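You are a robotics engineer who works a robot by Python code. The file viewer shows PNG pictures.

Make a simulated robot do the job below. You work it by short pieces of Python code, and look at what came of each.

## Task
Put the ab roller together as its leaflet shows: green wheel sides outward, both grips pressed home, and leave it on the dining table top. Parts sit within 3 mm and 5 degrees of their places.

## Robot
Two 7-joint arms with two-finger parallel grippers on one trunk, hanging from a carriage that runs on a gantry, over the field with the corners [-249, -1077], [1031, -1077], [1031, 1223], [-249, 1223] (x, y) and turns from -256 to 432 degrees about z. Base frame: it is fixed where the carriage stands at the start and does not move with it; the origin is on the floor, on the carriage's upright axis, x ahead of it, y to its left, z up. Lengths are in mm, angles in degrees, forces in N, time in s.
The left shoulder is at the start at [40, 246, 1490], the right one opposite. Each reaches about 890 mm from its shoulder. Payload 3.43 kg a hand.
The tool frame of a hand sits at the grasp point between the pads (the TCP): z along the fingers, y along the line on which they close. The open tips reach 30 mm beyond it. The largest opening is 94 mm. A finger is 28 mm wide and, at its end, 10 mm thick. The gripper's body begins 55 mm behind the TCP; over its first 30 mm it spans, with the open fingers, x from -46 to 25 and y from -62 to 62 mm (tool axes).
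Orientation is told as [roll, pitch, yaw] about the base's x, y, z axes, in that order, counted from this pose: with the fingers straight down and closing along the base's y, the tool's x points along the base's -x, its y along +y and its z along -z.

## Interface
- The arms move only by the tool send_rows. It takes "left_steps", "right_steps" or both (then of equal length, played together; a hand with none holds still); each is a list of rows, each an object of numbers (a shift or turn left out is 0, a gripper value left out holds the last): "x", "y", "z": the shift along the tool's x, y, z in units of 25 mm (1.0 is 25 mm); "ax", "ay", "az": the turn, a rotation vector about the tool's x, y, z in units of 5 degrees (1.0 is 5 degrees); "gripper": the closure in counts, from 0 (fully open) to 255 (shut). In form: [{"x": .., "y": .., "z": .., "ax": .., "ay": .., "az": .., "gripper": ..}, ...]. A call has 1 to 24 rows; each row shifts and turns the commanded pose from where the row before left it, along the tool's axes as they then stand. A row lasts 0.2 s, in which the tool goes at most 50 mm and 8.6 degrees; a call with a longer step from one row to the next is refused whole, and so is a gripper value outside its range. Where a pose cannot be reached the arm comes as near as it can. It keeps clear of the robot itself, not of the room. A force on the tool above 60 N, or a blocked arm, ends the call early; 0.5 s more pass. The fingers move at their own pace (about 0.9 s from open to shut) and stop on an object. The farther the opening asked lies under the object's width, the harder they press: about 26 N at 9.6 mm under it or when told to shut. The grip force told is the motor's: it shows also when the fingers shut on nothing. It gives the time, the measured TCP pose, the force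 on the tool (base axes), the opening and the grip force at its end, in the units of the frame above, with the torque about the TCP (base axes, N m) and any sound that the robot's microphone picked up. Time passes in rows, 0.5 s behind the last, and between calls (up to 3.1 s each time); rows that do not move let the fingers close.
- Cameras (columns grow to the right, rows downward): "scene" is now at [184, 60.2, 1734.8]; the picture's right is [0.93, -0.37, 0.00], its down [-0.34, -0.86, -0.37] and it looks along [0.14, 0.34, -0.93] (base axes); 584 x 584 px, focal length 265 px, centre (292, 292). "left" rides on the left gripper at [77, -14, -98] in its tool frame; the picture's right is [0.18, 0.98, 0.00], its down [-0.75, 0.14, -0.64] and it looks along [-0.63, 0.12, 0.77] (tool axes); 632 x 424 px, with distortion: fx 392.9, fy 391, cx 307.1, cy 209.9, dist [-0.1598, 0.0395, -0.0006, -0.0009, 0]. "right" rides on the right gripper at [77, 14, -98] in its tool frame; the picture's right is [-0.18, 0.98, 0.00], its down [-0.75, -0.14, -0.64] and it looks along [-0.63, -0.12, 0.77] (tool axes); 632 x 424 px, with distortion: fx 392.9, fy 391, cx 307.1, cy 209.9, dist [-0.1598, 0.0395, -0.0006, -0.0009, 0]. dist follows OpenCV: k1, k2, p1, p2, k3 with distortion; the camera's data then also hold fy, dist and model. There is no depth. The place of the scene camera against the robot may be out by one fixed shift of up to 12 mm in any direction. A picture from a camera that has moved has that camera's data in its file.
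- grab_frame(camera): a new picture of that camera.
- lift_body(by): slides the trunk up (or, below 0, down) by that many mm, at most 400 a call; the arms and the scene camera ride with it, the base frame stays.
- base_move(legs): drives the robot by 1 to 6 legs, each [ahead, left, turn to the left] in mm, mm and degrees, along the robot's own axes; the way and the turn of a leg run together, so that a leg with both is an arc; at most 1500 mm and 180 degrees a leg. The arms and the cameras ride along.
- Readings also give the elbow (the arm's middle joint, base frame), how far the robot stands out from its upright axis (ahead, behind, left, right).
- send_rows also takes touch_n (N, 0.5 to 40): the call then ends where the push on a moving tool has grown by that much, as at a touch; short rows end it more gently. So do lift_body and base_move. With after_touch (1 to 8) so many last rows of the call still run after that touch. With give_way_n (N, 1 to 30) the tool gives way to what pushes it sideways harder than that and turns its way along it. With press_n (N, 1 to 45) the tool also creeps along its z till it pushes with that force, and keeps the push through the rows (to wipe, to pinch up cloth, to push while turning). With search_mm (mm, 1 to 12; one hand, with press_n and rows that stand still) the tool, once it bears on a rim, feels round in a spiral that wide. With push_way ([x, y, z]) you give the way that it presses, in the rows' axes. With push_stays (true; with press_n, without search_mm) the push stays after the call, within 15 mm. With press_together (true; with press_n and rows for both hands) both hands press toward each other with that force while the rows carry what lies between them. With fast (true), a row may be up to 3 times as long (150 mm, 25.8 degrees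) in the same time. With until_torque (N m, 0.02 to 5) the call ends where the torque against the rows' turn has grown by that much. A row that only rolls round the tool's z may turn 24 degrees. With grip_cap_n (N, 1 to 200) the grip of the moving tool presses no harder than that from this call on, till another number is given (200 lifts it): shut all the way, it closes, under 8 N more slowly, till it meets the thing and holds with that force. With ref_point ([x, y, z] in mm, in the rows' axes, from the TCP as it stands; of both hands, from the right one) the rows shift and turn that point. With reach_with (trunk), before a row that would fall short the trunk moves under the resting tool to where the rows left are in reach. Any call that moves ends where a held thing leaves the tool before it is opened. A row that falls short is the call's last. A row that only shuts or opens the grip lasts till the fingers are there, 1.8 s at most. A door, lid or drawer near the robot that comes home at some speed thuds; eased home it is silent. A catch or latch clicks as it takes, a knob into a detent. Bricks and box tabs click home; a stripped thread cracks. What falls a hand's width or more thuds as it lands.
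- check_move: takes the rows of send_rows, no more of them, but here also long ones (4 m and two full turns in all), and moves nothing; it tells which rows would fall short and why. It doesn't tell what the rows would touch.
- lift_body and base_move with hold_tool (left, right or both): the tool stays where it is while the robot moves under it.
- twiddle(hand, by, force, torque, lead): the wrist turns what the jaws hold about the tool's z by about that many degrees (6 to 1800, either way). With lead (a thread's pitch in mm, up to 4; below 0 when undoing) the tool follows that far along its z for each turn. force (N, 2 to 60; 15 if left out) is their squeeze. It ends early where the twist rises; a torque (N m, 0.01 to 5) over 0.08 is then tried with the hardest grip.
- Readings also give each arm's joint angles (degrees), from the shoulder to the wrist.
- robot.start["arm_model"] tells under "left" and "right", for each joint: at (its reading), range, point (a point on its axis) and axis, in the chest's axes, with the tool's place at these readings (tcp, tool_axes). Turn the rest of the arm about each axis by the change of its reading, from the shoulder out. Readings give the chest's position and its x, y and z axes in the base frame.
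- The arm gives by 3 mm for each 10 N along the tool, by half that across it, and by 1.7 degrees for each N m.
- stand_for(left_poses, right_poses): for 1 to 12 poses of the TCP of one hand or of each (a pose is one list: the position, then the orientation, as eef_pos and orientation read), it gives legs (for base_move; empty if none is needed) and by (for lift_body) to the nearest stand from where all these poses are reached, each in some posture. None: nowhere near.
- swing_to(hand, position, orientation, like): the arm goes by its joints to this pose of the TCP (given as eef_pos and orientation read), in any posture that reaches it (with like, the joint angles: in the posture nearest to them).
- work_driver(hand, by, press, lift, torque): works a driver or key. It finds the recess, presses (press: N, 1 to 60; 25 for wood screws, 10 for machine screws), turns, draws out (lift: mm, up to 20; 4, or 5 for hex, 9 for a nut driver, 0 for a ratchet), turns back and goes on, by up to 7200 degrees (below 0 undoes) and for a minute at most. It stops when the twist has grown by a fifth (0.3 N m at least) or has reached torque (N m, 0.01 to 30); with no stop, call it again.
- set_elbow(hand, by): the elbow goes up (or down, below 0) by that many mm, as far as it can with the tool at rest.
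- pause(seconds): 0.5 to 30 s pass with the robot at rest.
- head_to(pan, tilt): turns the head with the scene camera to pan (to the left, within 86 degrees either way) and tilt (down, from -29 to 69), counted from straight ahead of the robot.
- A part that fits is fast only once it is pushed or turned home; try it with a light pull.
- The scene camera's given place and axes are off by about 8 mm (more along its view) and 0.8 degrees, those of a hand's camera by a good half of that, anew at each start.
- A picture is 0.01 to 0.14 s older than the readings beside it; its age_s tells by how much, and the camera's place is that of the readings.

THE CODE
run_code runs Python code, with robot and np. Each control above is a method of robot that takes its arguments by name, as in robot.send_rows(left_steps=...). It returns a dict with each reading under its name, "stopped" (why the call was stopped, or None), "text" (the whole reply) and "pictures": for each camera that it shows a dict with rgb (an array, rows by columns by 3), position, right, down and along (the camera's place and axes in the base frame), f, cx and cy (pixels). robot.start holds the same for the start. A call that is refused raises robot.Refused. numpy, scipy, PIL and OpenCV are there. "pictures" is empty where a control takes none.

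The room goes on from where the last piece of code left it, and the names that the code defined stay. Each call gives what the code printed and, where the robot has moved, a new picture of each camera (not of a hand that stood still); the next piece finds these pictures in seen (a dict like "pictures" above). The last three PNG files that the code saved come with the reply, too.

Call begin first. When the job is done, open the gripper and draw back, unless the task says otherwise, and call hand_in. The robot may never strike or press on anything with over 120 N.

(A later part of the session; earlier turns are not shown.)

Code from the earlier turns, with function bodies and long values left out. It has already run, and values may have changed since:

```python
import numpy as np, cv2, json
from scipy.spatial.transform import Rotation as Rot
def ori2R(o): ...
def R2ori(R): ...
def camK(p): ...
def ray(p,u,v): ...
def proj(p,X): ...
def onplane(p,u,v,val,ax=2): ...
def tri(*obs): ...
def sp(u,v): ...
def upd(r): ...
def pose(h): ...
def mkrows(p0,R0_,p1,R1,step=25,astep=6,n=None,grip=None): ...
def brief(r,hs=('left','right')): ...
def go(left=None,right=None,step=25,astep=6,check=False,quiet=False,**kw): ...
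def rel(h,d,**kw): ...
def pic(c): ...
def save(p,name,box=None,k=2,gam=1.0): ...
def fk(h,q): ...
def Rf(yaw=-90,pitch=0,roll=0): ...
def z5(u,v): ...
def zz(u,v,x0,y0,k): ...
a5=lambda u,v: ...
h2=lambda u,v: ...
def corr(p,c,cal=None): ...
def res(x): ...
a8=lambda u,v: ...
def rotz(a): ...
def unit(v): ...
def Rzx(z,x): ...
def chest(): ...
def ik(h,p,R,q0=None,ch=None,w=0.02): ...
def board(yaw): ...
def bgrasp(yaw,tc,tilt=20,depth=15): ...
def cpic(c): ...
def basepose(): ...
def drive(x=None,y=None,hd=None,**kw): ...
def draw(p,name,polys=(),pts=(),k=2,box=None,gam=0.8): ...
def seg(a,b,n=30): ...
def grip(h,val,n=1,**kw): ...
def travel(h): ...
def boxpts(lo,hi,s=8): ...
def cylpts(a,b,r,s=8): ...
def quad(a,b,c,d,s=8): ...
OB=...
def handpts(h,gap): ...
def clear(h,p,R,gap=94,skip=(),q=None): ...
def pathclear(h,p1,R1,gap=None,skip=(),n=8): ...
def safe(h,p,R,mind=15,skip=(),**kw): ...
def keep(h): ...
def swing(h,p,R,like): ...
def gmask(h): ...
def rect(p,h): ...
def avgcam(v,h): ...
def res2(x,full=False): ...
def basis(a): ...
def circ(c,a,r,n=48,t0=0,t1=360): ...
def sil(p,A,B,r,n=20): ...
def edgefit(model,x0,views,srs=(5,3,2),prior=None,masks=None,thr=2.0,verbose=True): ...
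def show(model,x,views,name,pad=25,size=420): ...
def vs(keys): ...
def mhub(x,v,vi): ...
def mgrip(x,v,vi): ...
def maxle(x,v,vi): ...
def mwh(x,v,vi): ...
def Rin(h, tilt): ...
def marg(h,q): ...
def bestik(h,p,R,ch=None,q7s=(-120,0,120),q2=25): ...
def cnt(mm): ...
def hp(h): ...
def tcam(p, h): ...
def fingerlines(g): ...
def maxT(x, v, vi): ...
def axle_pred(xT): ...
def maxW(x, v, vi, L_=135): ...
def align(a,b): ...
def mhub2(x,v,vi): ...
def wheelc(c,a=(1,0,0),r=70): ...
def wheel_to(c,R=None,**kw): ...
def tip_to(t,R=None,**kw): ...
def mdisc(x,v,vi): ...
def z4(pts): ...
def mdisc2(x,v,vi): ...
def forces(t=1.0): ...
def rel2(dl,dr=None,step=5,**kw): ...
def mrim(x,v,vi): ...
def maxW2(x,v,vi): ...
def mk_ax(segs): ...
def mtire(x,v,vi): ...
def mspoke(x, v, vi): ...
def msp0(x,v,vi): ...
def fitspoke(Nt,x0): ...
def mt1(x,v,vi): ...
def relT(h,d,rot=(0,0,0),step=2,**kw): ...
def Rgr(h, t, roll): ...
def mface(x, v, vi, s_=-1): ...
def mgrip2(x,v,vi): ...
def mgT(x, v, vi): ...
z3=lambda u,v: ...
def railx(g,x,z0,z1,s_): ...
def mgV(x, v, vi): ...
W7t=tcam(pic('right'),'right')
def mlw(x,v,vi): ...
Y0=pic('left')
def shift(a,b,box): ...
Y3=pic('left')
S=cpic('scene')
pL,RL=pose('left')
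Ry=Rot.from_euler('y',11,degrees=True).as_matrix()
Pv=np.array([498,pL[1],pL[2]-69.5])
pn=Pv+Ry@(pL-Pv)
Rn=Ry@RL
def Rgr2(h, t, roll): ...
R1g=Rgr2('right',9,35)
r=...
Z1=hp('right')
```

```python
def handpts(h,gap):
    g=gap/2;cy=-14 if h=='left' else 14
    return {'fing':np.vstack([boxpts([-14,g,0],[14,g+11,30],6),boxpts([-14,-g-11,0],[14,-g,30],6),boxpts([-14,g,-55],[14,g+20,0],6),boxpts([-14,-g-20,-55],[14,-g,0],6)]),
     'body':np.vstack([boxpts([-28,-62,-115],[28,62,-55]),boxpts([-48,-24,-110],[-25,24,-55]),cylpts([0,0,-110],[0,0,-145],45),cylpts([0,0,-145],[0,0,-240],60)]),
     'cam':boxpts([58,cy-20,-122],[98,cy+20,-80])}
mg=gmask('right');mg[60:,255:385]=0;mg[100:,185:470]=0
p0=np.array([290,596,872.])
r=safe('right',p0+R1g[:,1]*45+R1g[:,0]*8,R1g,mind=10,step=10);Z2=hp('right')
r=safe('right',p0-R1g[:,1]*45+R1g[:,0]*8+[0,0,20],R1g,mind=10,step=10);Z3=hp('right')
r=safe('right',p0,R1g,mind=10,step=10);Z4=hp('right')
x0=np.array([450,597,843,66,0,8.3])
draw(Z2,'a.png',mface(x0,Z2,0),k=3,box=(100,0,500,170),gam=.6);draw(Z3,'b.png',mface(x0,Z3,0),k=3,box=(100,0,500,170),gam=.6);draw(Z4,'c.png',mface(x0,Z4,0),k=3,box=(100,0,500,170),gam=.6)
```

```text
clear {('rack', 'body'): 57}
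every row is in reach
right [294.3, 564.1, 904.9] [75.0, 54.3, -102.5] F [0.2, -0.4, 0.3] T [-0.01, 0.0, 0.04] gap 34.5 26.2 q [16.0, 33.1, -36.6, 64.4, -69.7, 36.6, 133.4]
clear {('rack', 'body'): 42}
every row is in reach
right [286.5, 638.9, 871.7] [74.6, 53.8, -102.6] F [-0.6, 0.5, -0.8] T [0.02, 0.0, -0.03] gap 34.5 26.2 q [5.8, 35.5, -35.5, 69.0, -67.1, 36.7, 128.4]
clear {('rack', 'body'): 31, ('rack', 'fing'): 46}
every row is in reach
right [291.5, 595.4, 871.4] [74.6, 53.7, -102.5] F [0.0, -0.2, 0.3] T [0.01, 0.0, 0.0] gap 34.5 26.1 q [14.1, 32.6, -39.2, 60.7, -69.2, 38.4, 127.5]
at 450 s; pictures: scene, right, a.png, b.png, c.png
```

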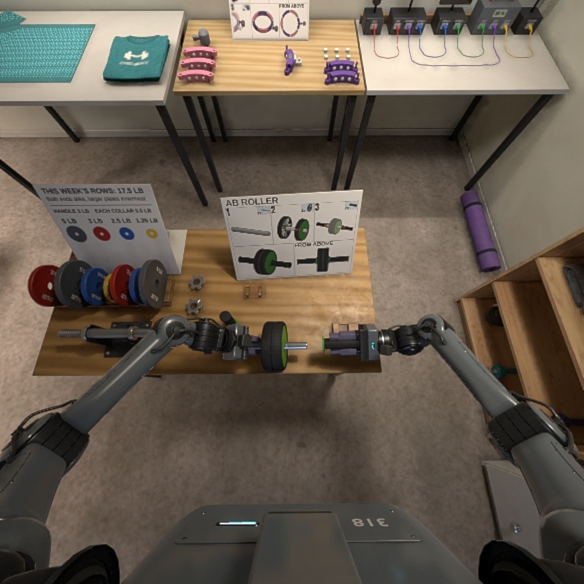

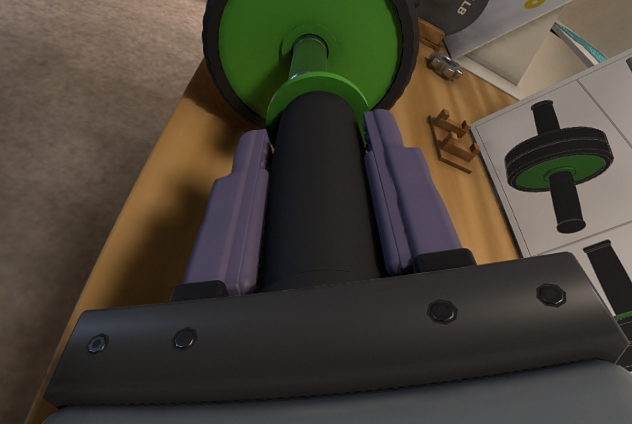

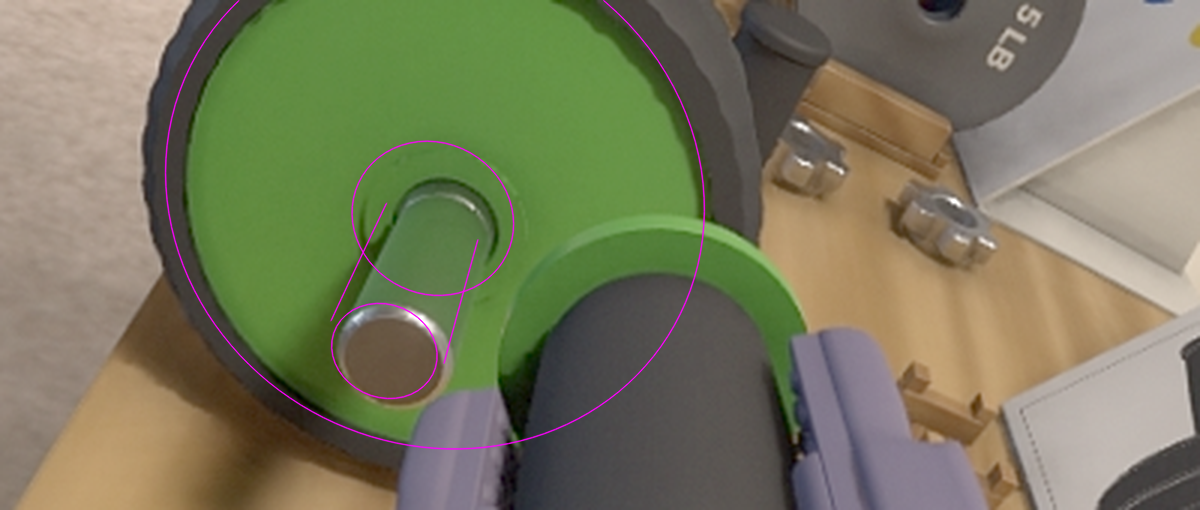

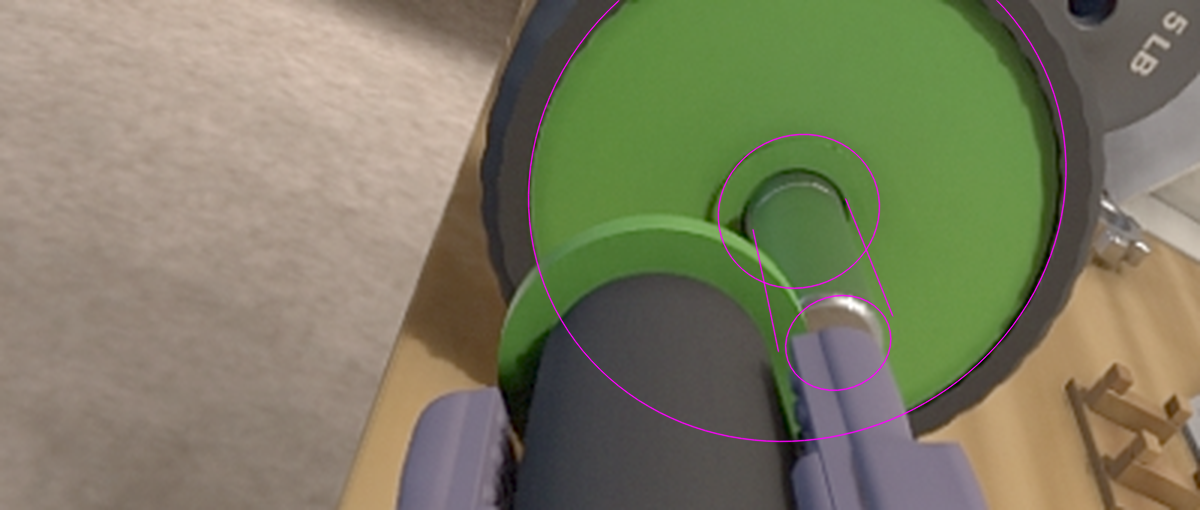

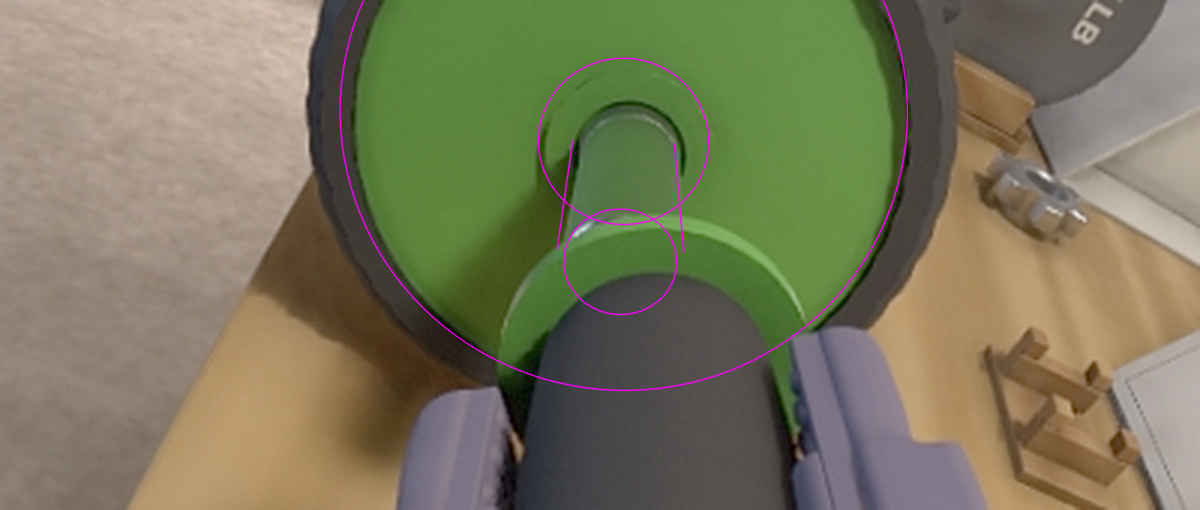

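```python
mg=gmask('right');cv2.fillPoly(mg,[np.array([(262,130),(264,100),(282,78),(320,66),(355,78),(372,104),(408,104),(470,260),(180,290),(232,128)],np.int32)],0)
def mface2(x,v,vi,s_=-1):  # hub centre, protrusion, axle slopes(y,z), wheel slopes(y,z)
    c=x[:3];a=unit([s_,np.radians(x[4]),np.radians(x[5])]);w=unit([s_,np.radians(x[6]),np.radians(x[7])])
    aa,e1,e2=basis(a);d=np.array(v['position'])-c;ph=np.degrees(np.arctan2(d@e2,d@e1))
    return [circ(c-w*1,w,61.9,160),circ(c+a*x[3],a,9.7,40),circ(c+a*(x[3]-59),a,11,12,ph-50,ph+50)]+sil(v,c+a*8,c+a*(x[3]-2),11,20)
FZ=[]
for Z in (Z2,Z3,Z4):
    FZ.append(edgefit(mface2,[458,597,840,64,0,8,0,9],[Z],masks=[mg],srs=(6,3,1.5),prior=[8,8,8,3,1.5,1.5,2,2]))
xz=edgefit(mface2,np.mean(FZ,0),[Z2,Z3,Z4],masks=[mg]*3,srs=(4,2.5,1.5),prior=[8,8,8,3,2,2,2,2]);show(mface2,xz,[Z2,Z3,Z4],'a.png',size=500)
def tipof(x,s_=-1): return x[:3]+unit([s_,np.radians(x[4]),np.radians(x[5])])*x[3]
print([tipof(x) for x in FZ],tipof(xz))
def mgH(x,v,vi):  # held grip: collar back centre, slopes, collar thickness
    a=unit([np.radians(x[3]),np.radians(x[4]),1]);b=x[:3];d=np.array(v['position'])-b
    aa,e1,e2=basis(a);ph=np.degrees(np.arctan2(d@e2,d@e1))
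    return [circ(b+a*x[5],a,22,40,ph-60,ph+60),circ(b,a,22,60,ph-95,ph+80)]
for Zt in (W7t,tcam(Z1,'right'),tcam(Z4,'right')):
    xh_=edgefit(mgH,[-3,1.1,46,0,0,5],[Zt],srs=(3,1.5,1),prior=[4,4,4,.5,.5,1])
draw(Zt,'b.png',mgH(xh_,Zt,0),k=7,box=(240,50,400,170),gam=.6)
```

```text
fit [454.32 593.29 839.68  55.04   1.9    3.78   0.94   6.59] n [135] med px 0.18
fit [457.9  595.78 838.96  57.79  -2.73   5.15   2.99  27.02] n [89] med px 0.24
fit [457.26 594.08 839.98  60.28   0.71   5.46  -0.76  10.88] n [91] med px 0.11
fit [456.14 593.67 839.16  56.09   0.87   4.98   0.53   7.92] n [132, 53, 100] med px 0.28
[array([399.43, 595.11, 843.3 ]), array([400.41, 593.04, 844.12]), array([397.26, 594.83, 845.69])] [400.26 594.52 844.01]
fit [-2.52  1.23 48.58  0.15  0.41  0.05] n [80] med px 0.23
fit [-2.79  1.09 49.68  0.09 -0.   -0.03] n [91] med px 0.2
fit [-2.94  1.08 49.97 -0.02 -0.29  0.02] n [90] med px 0.17
at 450 s; pictures: a.png, b.png
```

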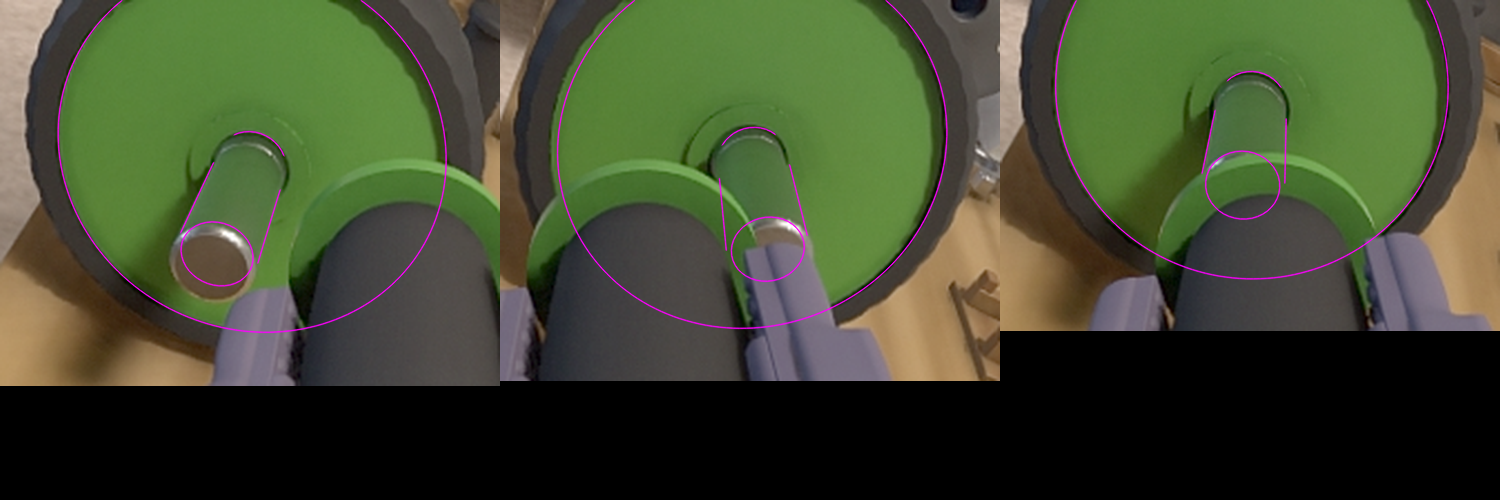

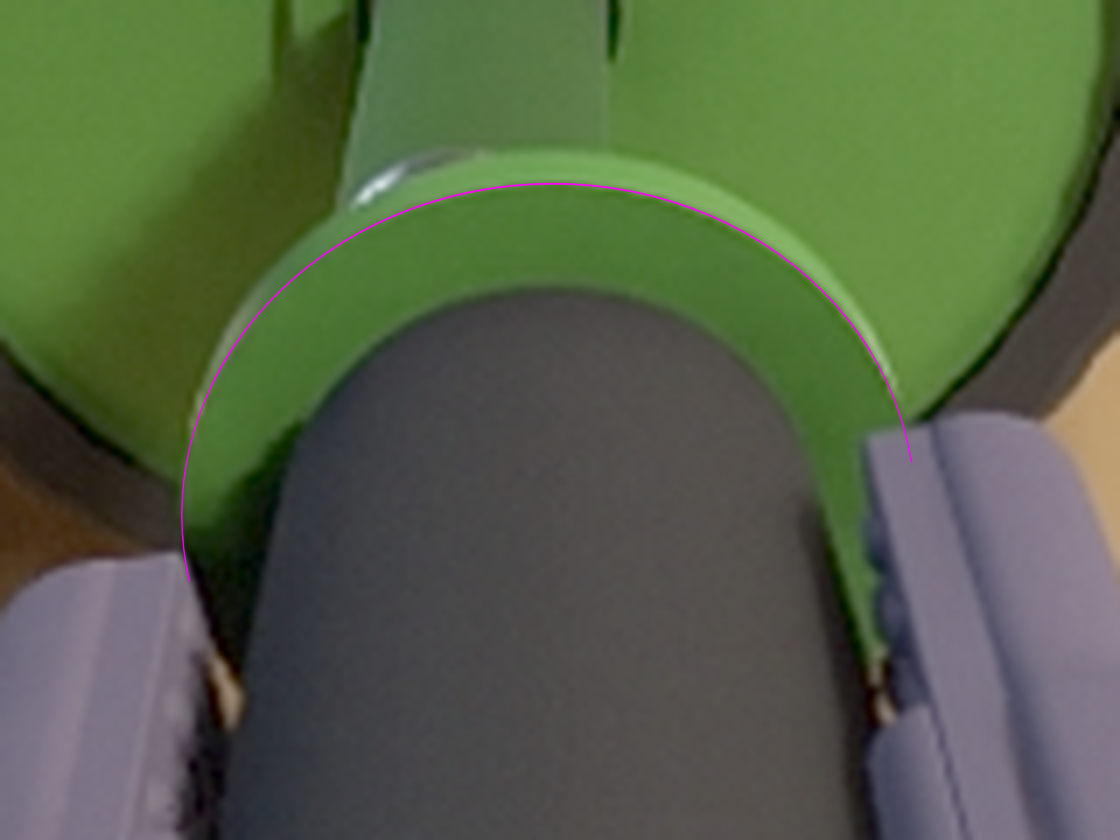

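```python
zc=lambda u,v: zz(u,v,100,0,3)
print(tri((Z2,*zc(393,359)),(Z3,*zc(829,349))))
t0=tri((Z2,*zc(393,359)),(Z3,*zc(829,349)))[0]
def mface3(x,v,vi,s_=-1):  # tip, hub-face centre, wheel slopes
    t=x[:3];c=x[3:6];a=unit(t-c);w=unit([s_,np.radians(x[6]),np.radians(x[7])])
    aa,e1,e2=basis(a);d=np.array(v['position'])-c;ph=np.degrees(np.arctan2(d@e2,d@e1))
    return [circ(c-w*1,w,61.9,160),circ(t,a,9.6,60),circ(t-a*1.3,a,11,30,ph-80,ph+80)]+sil(v,c+a*10,t-a*3,11,20)
xs_=[]
for Zs in ([Z2],[Z2,Z3,Z4]):
    xz=edgefit(mface3,[*t0,456.3,593.7,839.4,0.5,8],Zs,masks=[mg]*3,srs=(1.5,1.2,1),prior=[6,6,6,6,6,6,2,2]);xs_.append(xz)
    a=xz[:3]-xz[3:6];print(np.linalg.norm(a),np.degrees(a[1:]/np.linalg.norm(a)))
show(mface3,xz,[Z2,Z3,Z4],'a.png',size=500)
draw(Z2,'b.png',mface3(xz,Z2,0),k=10,box=(200,45,290,145),gam=.6)
```

```text
(array([391.4, 595. , 846.7]), [0.2, 0.2])
fit [390.14 594.94 847.1  454.49 593.38 839.65   0.99   6.71] n [145] med px 0.22
64.79666930232334 [1.38 6.59]
fit [391.19 594.97 846.41 456.24 593.61 839.04   0.47   7.76] n [141, 46, 56] med px 0.23
65.47408345019004 [1.19 6.45]
at 450 s; pictures: a.png, b.png
```

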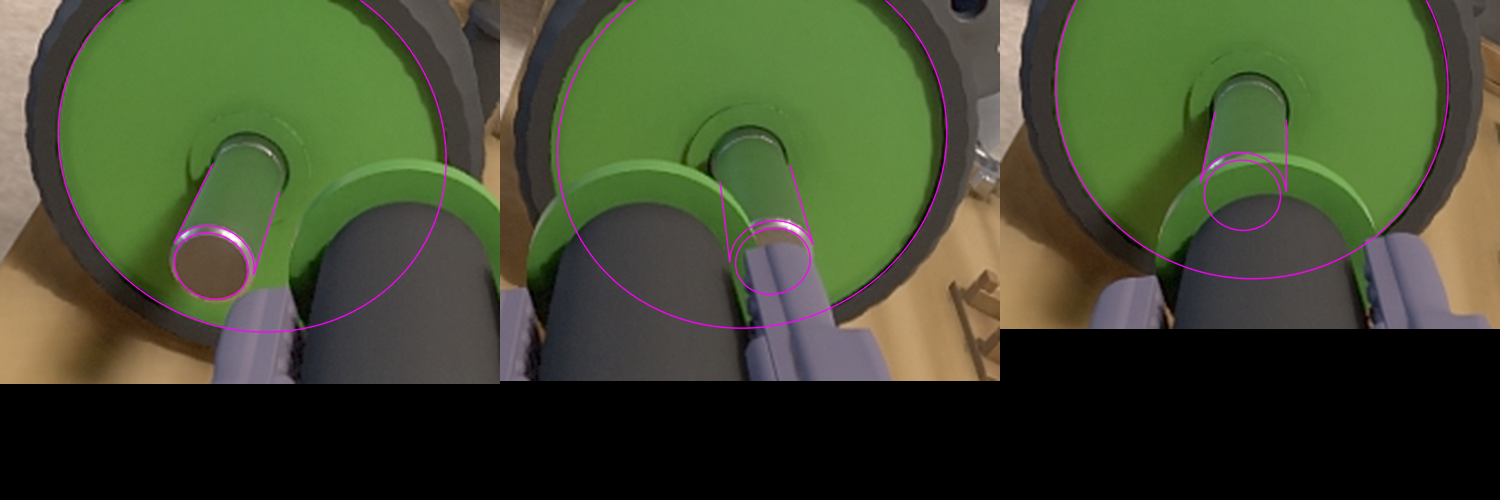

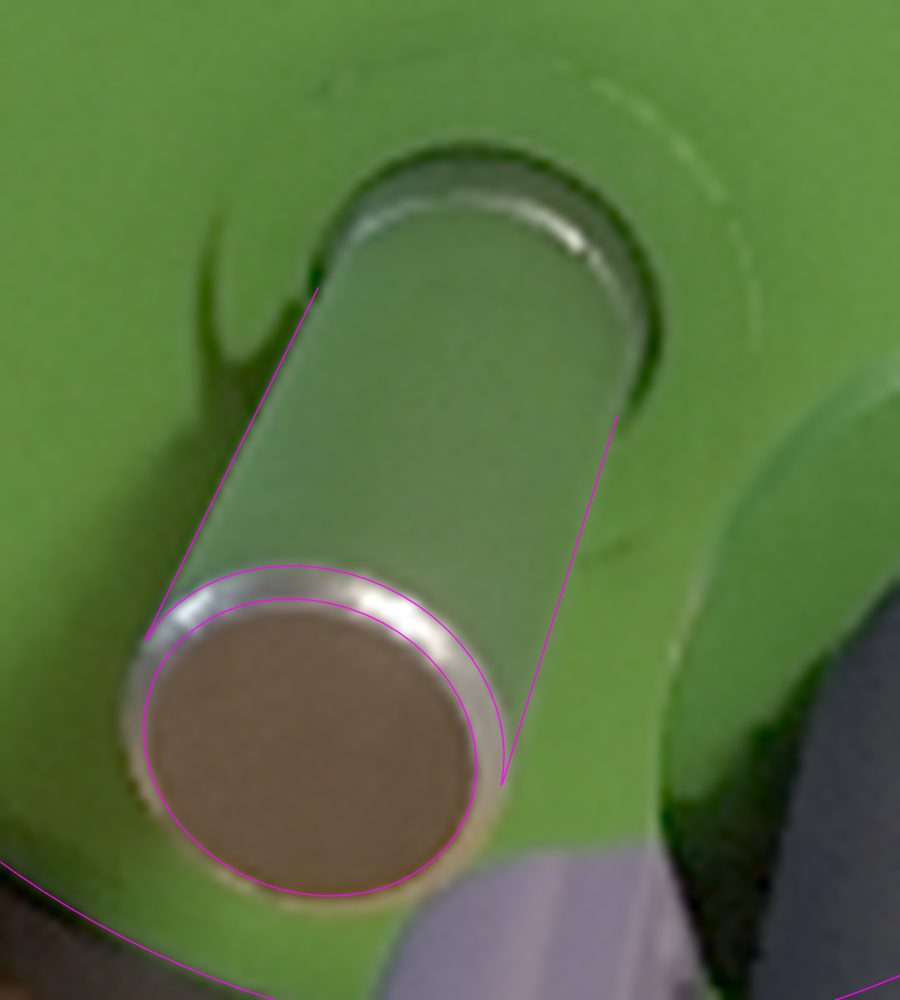

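```python
tip1=xz[:3].copy();ad=unit([1,-np.radians(1.2),-np.radians(6.3)])
MOUTH=np.array([-2.8,1.1,54.])
def Rax_al(h,a,roll):
    s_=1 if h=='right' else -1;R=Rzx(a,[0,0,1]);return Rot.from_rotvec(R[:,2]*np.radians(-roll*s_)).as_matrix()@R
for roll in (0,20,35):
    R=Rax_al('right',ad,roll)
    print(roll,[{k:round(v) for k,v in clear('right',tip1+ad*s_-R@MOUTH,R,35,skip=('wA',)).items() if k[1]=='body'} for s_ in(-15,20,60)])
```

```text
0 [{('table', 'body'): 51, ('rack', 'body'): 16}, {('table', 'body'): 48, ('rack', 'body'): 13}, {('table', 'body'): 43, ('rack', 'body'): 8}]
20 [{('table', 'body'): 47, ('rack', 'body'): 14}, {('table', 'body'): 44, ('rack', 'body'): 10}, {('table', 'body'): 39, ('rack', 'body'): 7}]
35 [{('table', 'body'): 42, ('rack', 'body'): 12}, {('table', 'body'): 38, ('rack', 'body'): 8}, {('table', 'body'): 34, ('rack', 'body'): 7}]
at 450 s; pictures: none, as the robot has not moved
```

```python
pL,RL=pose('left')
Ry=Rot.from_euler('y',4,degrees=True).as_matrix();Pv=np.array([503,pL[1],766])
pn=Pv+Ry@(pL-Pv);Rn=Ry@RL;print(pn,R2ori(Rn),{k:round(v) for k,v in clear('left',pn,Rn,25,skip=('wA',)).items()})
r=go(left=(pn,Rn),astep=.7,step=1,touch_n=8)
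forces()
R1g=Rax_al('right',unit([1,-0.02,-np.radians(10.2)]),35)
p0=np.array([300,596,872.])
x0=np.r_[Pv+Ry@(xz[:3]-Pv),Pv+Ry@(xz[3:6]-Pv),0.5,11.7];print(x0)
r=safe('right',p0+R1g[:,1]*50+R1g[:,0]*5,R1g,mind=10,step=10);Z2=hp('right')
draw(Z2,'a.png',mface3(x0,Z2,0),k=3,box=(100,0,500,170),gam=.6)
```

```text
[549.3  594.6  824.61] [  0.21 -41.9  178.73] {('table', 'fing'): 31, ('table', 'cam'): 57, ('g2', 'fing'): 51, ('g2', 'body'): 10}
left [548.4, 594.6, 825.6] [0.3, -42.0, 178.3] F [-0.7, 0.5, 0.9] T [-0.02, -0.09, -0.04] gap 25.2 25.4 q [11.9, 36.3, -43.9, 85.1, -55.0, -8.1, 4.7]
   left [548.3, 594.6, 825.6] F [1.0, -0.3, 0.3] T [0.0, -0.12, 0.0] gap 25.2
   right [291.7, 595.4, 871.3] F [0.9, -0.4, -0.4] T [0.02, 0.0, 0.0] gap 34.5
[397.08 594.97 854.02 461.45 593.61 842.13   0.5   11.7 ]
clear {('rack', 'fing'): 48, ('rack', 'body'): 35}
every row is in reach
right [304.6, 558.3, 905.5] [72.9, 53.5, -104.9] F [-0.1, -0.1, -0.2] T [0.01, 0.04, 0.0] gap 34.5 26.2 q [14.9, 32.1, -34.4, 66.3, -68.7, 33.0, 135.1]
at 454 s; pictures: scene, right, left, a.png
```

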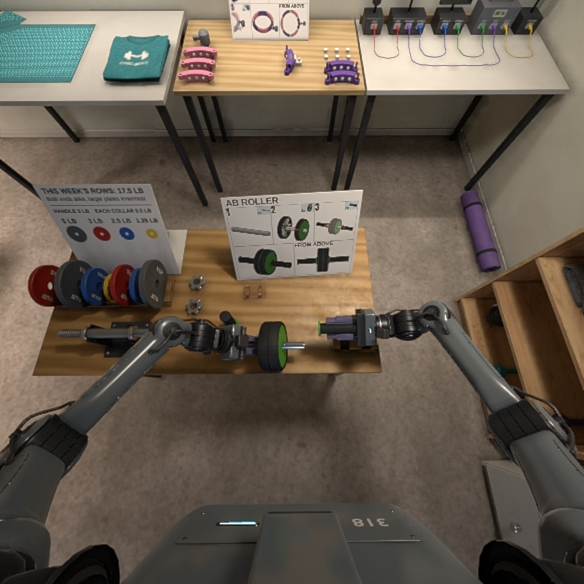

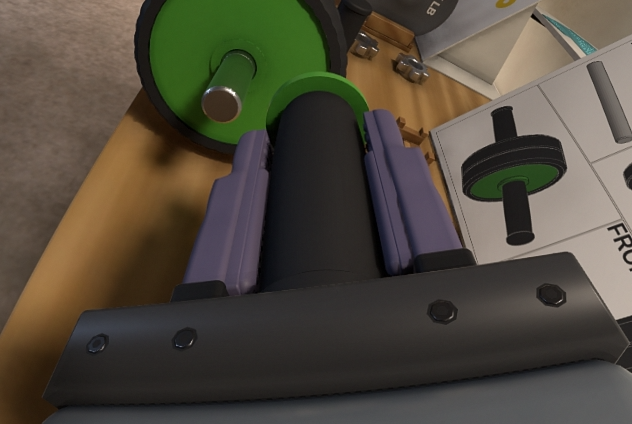

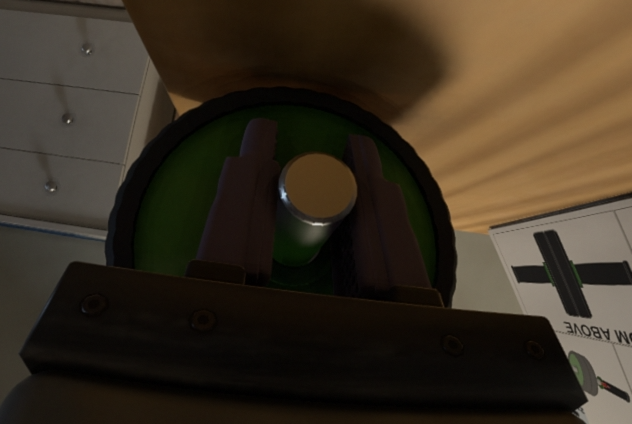

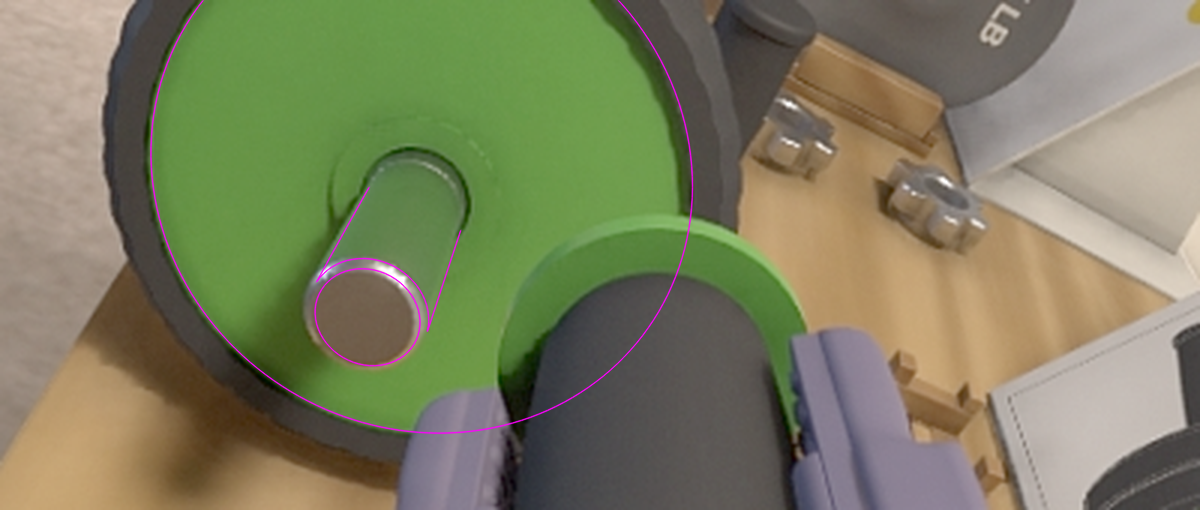

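```python
def tooltip(t,R): return x0[:3]-R@np.array(t,float)
r=safe('right',tooltip([2,-60,68],R1g),R1g,mind=10,step=8);Z3=hp('right')
xs_=[]
for Zs in ([Z2],[Z3],[Z2,Z3]):
    xz=edgefit(mface3,x0,Zs,masks=[mg]*3,srs=(2.5,1.5,1),prior=[6,6,6,6,6,6,2,2]);xs_.append(xz)
    a=xz[:3]-xz[3:6];print(np.linalg.norm(a),np.degrees(a[1:]/np.linalg.norm(a)))
draw(Z3,'a.png',mface3(xs_[1],Z3,0),k=4,box=(60,0,360,180),gam=.6)
```

```text
clear {('rack', 'body'): 53}
every row is in reach
right [335.3, 546.3, 897.0] [72.9, 53.2, -104.9] F [-0.4, 0.1, -0.1] T [0.01, -0.01, 0.0] gap 34.5 25.9 q [17.6, 28.1, -36.5, 62.3, -67.3, 31.7, 134.6]
fit [396.31 596.02 854.17 460.64 594.1  841.85   1.25  11.23] n [152] med px 0.13
65.52668922482466 [ 1.68 10.77]
fit [393.45 595.26 857.14 461.36 593.54 842.24   1.28  11.05] n [135] med px 0.19
69.54551876083643 [ 1.42 12.28]
fit [396.4  595.71 854.29 463.52 593.91 841.3   -0.61  13.89] n [137, 82] med px 0.25
68.39572173327728 [ 1.51 10.88]
at 455 s; pictures: scene, right, a.png
```

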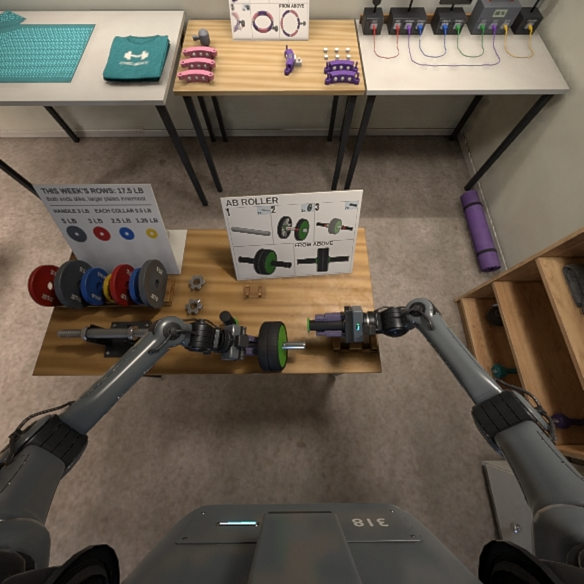

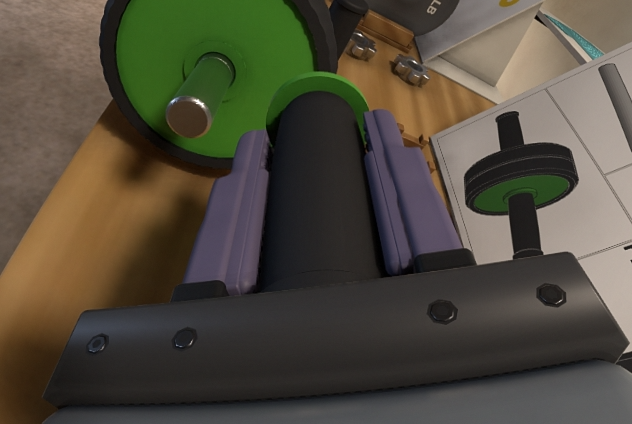

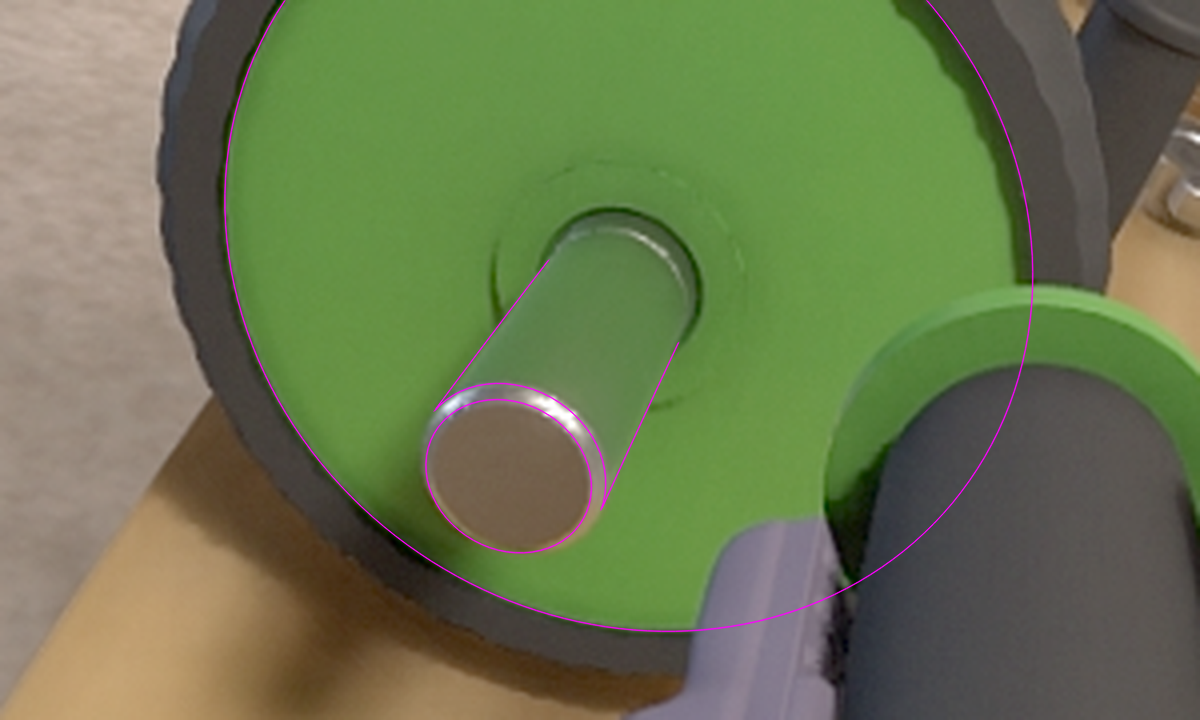

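```python
tip1=np.array([396.2,595.7,854.5]);ad=unit([1,-np.radians(1.5),-np.tan(np.radians(10.8))])
R1g=Rax_al('right',ad,35)
r=safe('right',tip1-ad*25-R1g@MOUTH+R1g[:,1]*30,R1g,mind=10,step=8)
r=safe('right',tip1-ad*14-R1g@MOUTH,R1g,mind=10,step=5)
def mroot(x,v,vi):  # tool frame: hub centre, wheel slopes
    c=x[:3];w=unit([np.radians(x[3]),np.radians(x[4]),1])
    return [circ(c+w*1,w,61.9,200)]
Z5=hp('right');Z5t=tcam(Z5,'right')
pR,RR=pose('right');c0=RR.T@(np.array([461.,594,842])-pR);print('pred hub',c0,'pred tip',RR.T@(tip1-pR))
xr=edgefit(mroot,[*c0,0,0],[Z5t],masks=[mg],srs=(4,2,1),prior=[6,6,6,2,2])
draw(Z5t,'a.png',mroot(xr,Z5t,0)+sil(Z5t,[-2.8,1.1,70],[-2.8,1.1,130],11)+[circ([-2.8,1.1,xr[2]],[0,0,1],11.5)],k=4,box=(170,0,470,170),gam=.6)
```

```text
clear {('rack', 'body'): 45}
every row is in reach
right [321.2, 575.3, 886.8] [71.6, 54.4, -106.6] F [-0.2, -0.4, -1.0] T [0.0, -0.02, 0.01] gap 34.5 25.7 q [12.3, 30.4, -34.3, 66.6, -66.7, 30.9, 134.9]
clear {('rack', 'fing'): 50, ('rack', 'body'): 30, ('table', 'body'): 60}
every row is in reach
right [330.7, 597.7, 870.2] [71.5, 53.1, -106.7] F [0.1, 0.2, -0.9] T [-0.01, 0.0, 0.0] gap 34.5 26.4 q [9.2, 29.8, -34.8, 67.4, -64.6, 30.1, 132.2]
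pred hub [ -2.2   -1.83 133.34] pred tip [-2.4  -1.67 67.32]
fit [ -4.78  -3.42 137.31  -1.02   4.16] n [71] med px 0.17
at 459 s; pictures: scene, right, a.png
```

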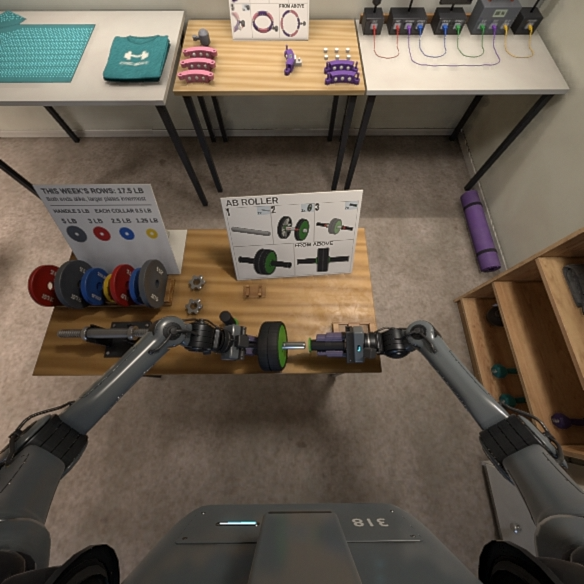

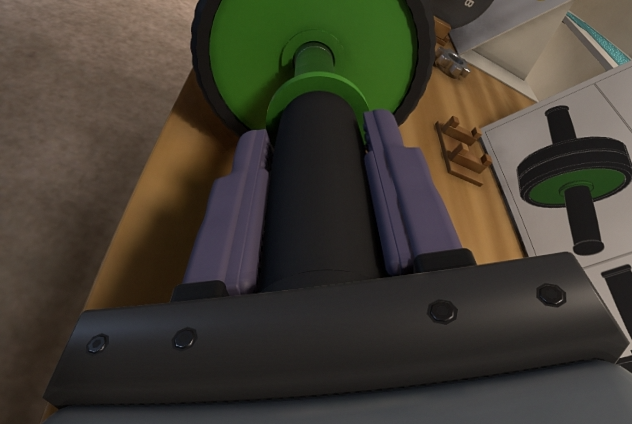

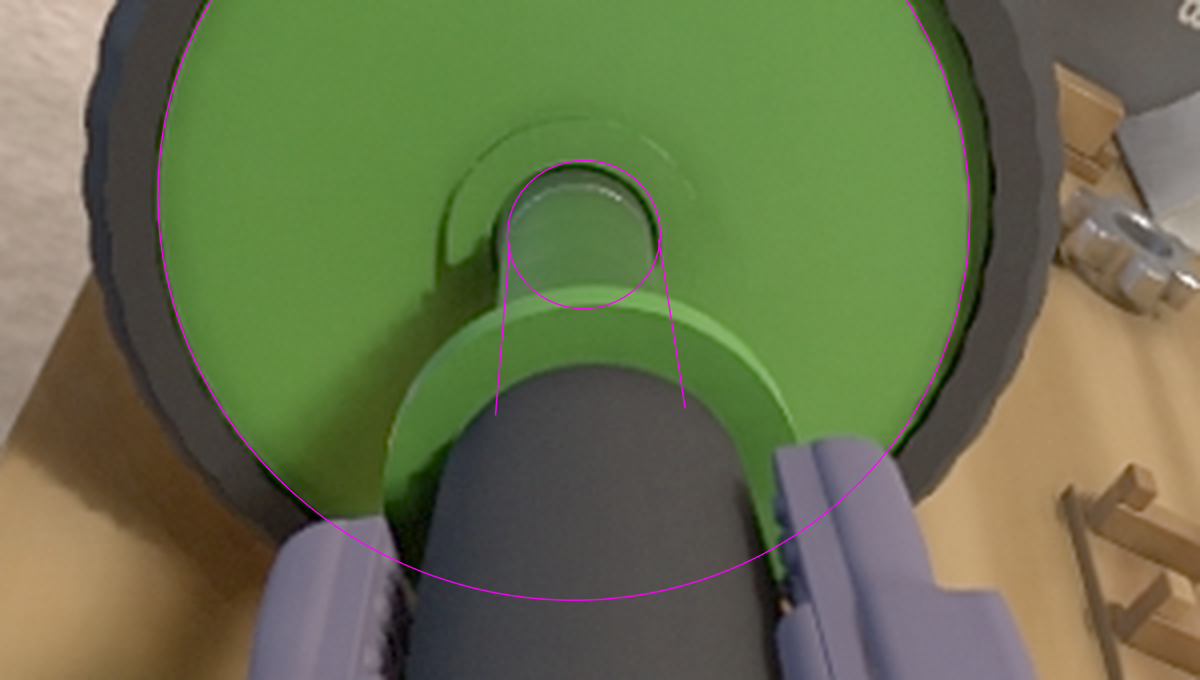

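```python
def rep(t=1.0):
    r=upd(robot.pause(seconds=t))
    for h in('left','right'):
        p,R=pose(h);print('  ',h,p,'F',r[h+'_contact_force'],'Ftool',(R.T@np.array(r[h+'_contact_force'])).round(1),'Ttool',(R.T@np.array(r[h+'_ft_torque'])).round(2),'gap',r[h+'_finger_gap'])
    return r
def chk(name='a.png'):
    Zt=tcam(pic('right'),'right')
    draw(Zt,name,sil(Zt,[-2.8,1.1,60],[-2.8,1.1,130],11),k=4,box=(170,0,470,170),gam=.6);return Zt
relT('right',[0,-1.5,0]);rep()
Z6t=chk('a.png')
r=relT('right',[0,0,24],step=1,touch_n=3);rep()
Z7t=chk('b.png')
```

```text
right [330.8, 600.4, 869.2] [71.5, 53.1, -106.7] F [-0.5, 0.3, 0.1] T [0.02, -0.04, -0.01] gap 34.5 26.0 q [9.0, 29.9, -34.7, 67.6, -64.5, 30.1, 132.3]
   left [548.3 594.6 825.6] F [1.0, 0.6, 0.2] Ftool [ 0.6 -0.6 -0.8] Ttool [-0.02  0.12 -0.02] gap 25.2
   right [330.7 600.2 869.2] F [-0.9, 1.1, -1.2] Ftool [-0.5 -1.7 -0.7] Ttool [0.   0.   0.01] gap 34.5
right [353.0, 600.1, 865.0] [71.3, 53.3, -106.8] F [-0.4, 0.3, -0.9] T [0.01, -0.04, -0.01] gap 34.5 25.9 q [9.2, 27.4, -35.4, 66.8, -63.2, 28.3, 132.4]
   left [548.2 594.7 825.5] F [-0.5, -1.1, -1.0] Ftool [0.3 1.1 1.1] Ttool [0.03 0.09 0.  ] gap 25.2
   right [353.1 600.  865. ] F [-0.6, -0.2, 0.3] Ftool [ 0.   0.3 -0.6] Ttool [-0.01 -0.05  0.01] gap 34.5
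at 467 s; pictures: scene, right, a.png, b.png
```

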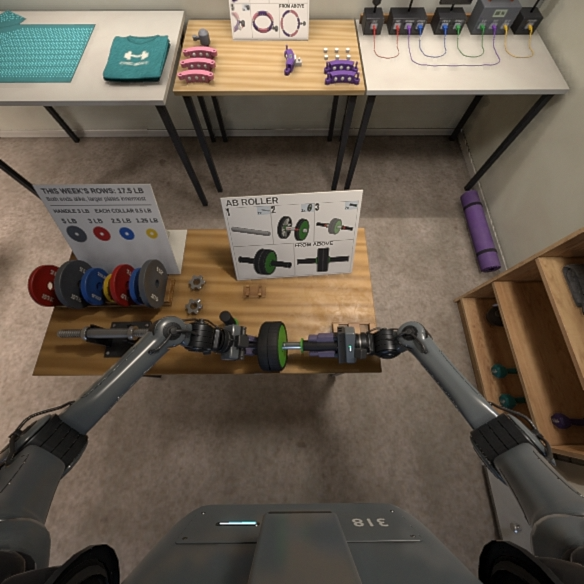

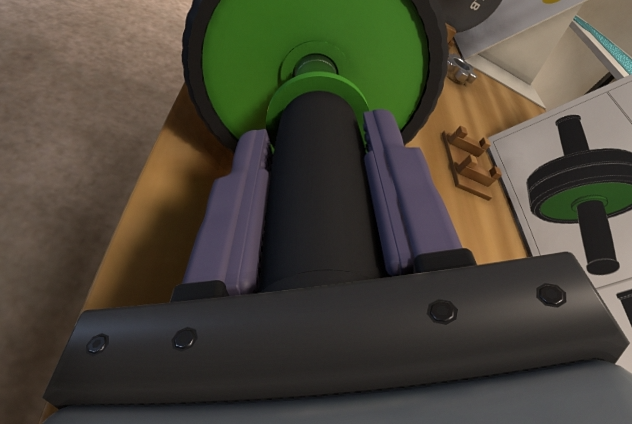

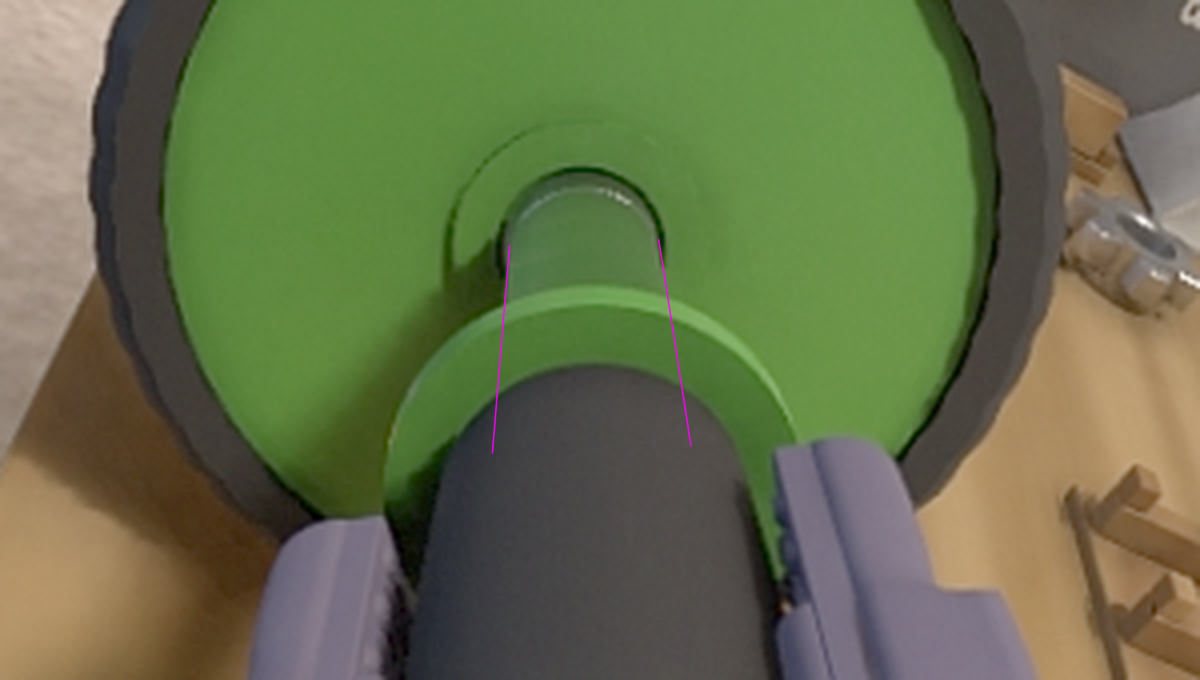

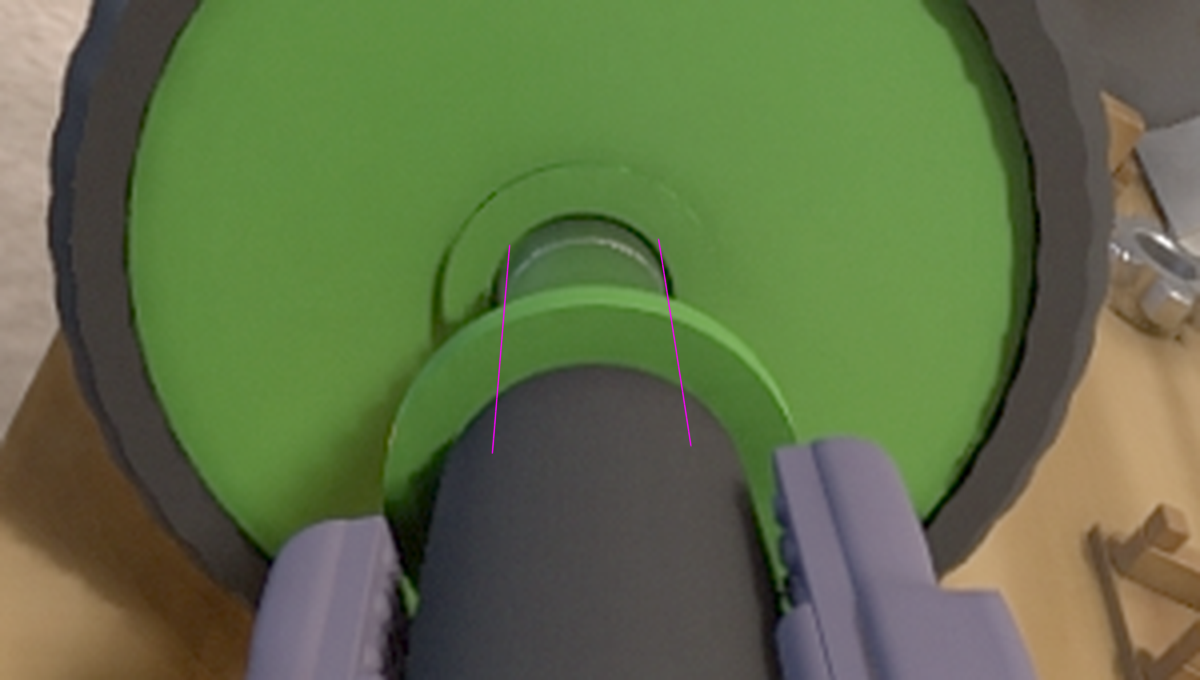

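```python
r=relT('right',[0,0,24],step=1.5,touch_n=5);rep()
if not r['stopped']:
    r=relT('right',[0,0,24],step=1.2,touch_n=5);rep()
S=cpic('scene');save(S,'a.png',(220,305,340,385),10,.7)
```

```text
right [376.0, 600.4, 859.9] [71.2, 53.2, -106.9] F [-2.1, -0.8, -1.2] T [0.01, 0.05, -0.04] gap 34.5 26.5 q [9.5, 24.9, -36.1, 66.0, -61.8, 26.5, 132.5]
   left [548.2 594.8 825.5] F [0.0, 2.2, -1.6] Ftool [ 1.  -2.2  1.2] Ttool [0.06 0.06 0.05] gap 25.2
   right [375.9 600.4 859.9] F [-0.8, -0.9, -1.5] Ftool [-1.9 -0.2 -0.5] Ttool [-0.01 -0.07 -0.  ] gap 34.5
right [398.8, 598.7, 856.0] [71.2, 53.2, -106.7] F [0.9, -0.1, -1.2] T [-0.02, 0.03, 0.03] gap 34.5 25.7 q [10.2, 22.3, -37.2, 64.4, -60.6, 25.2, 132.2]
   left [548.1 594.7 825.5] F [0.1, 0.6, -0.6] Ftool [ 0.5 -0.6  0.4] Ttool [0.01 0.08 0.03] gap 25.2
   right [398.6 598.8 856. ] F [0.4, -1.1, -1.1] Ftool [-1.4  0.3  0.6] Ttool [ 0.05 -0.02 -0.01] gap 34.5
at 476 s; pictures: scene, right, a.png
```

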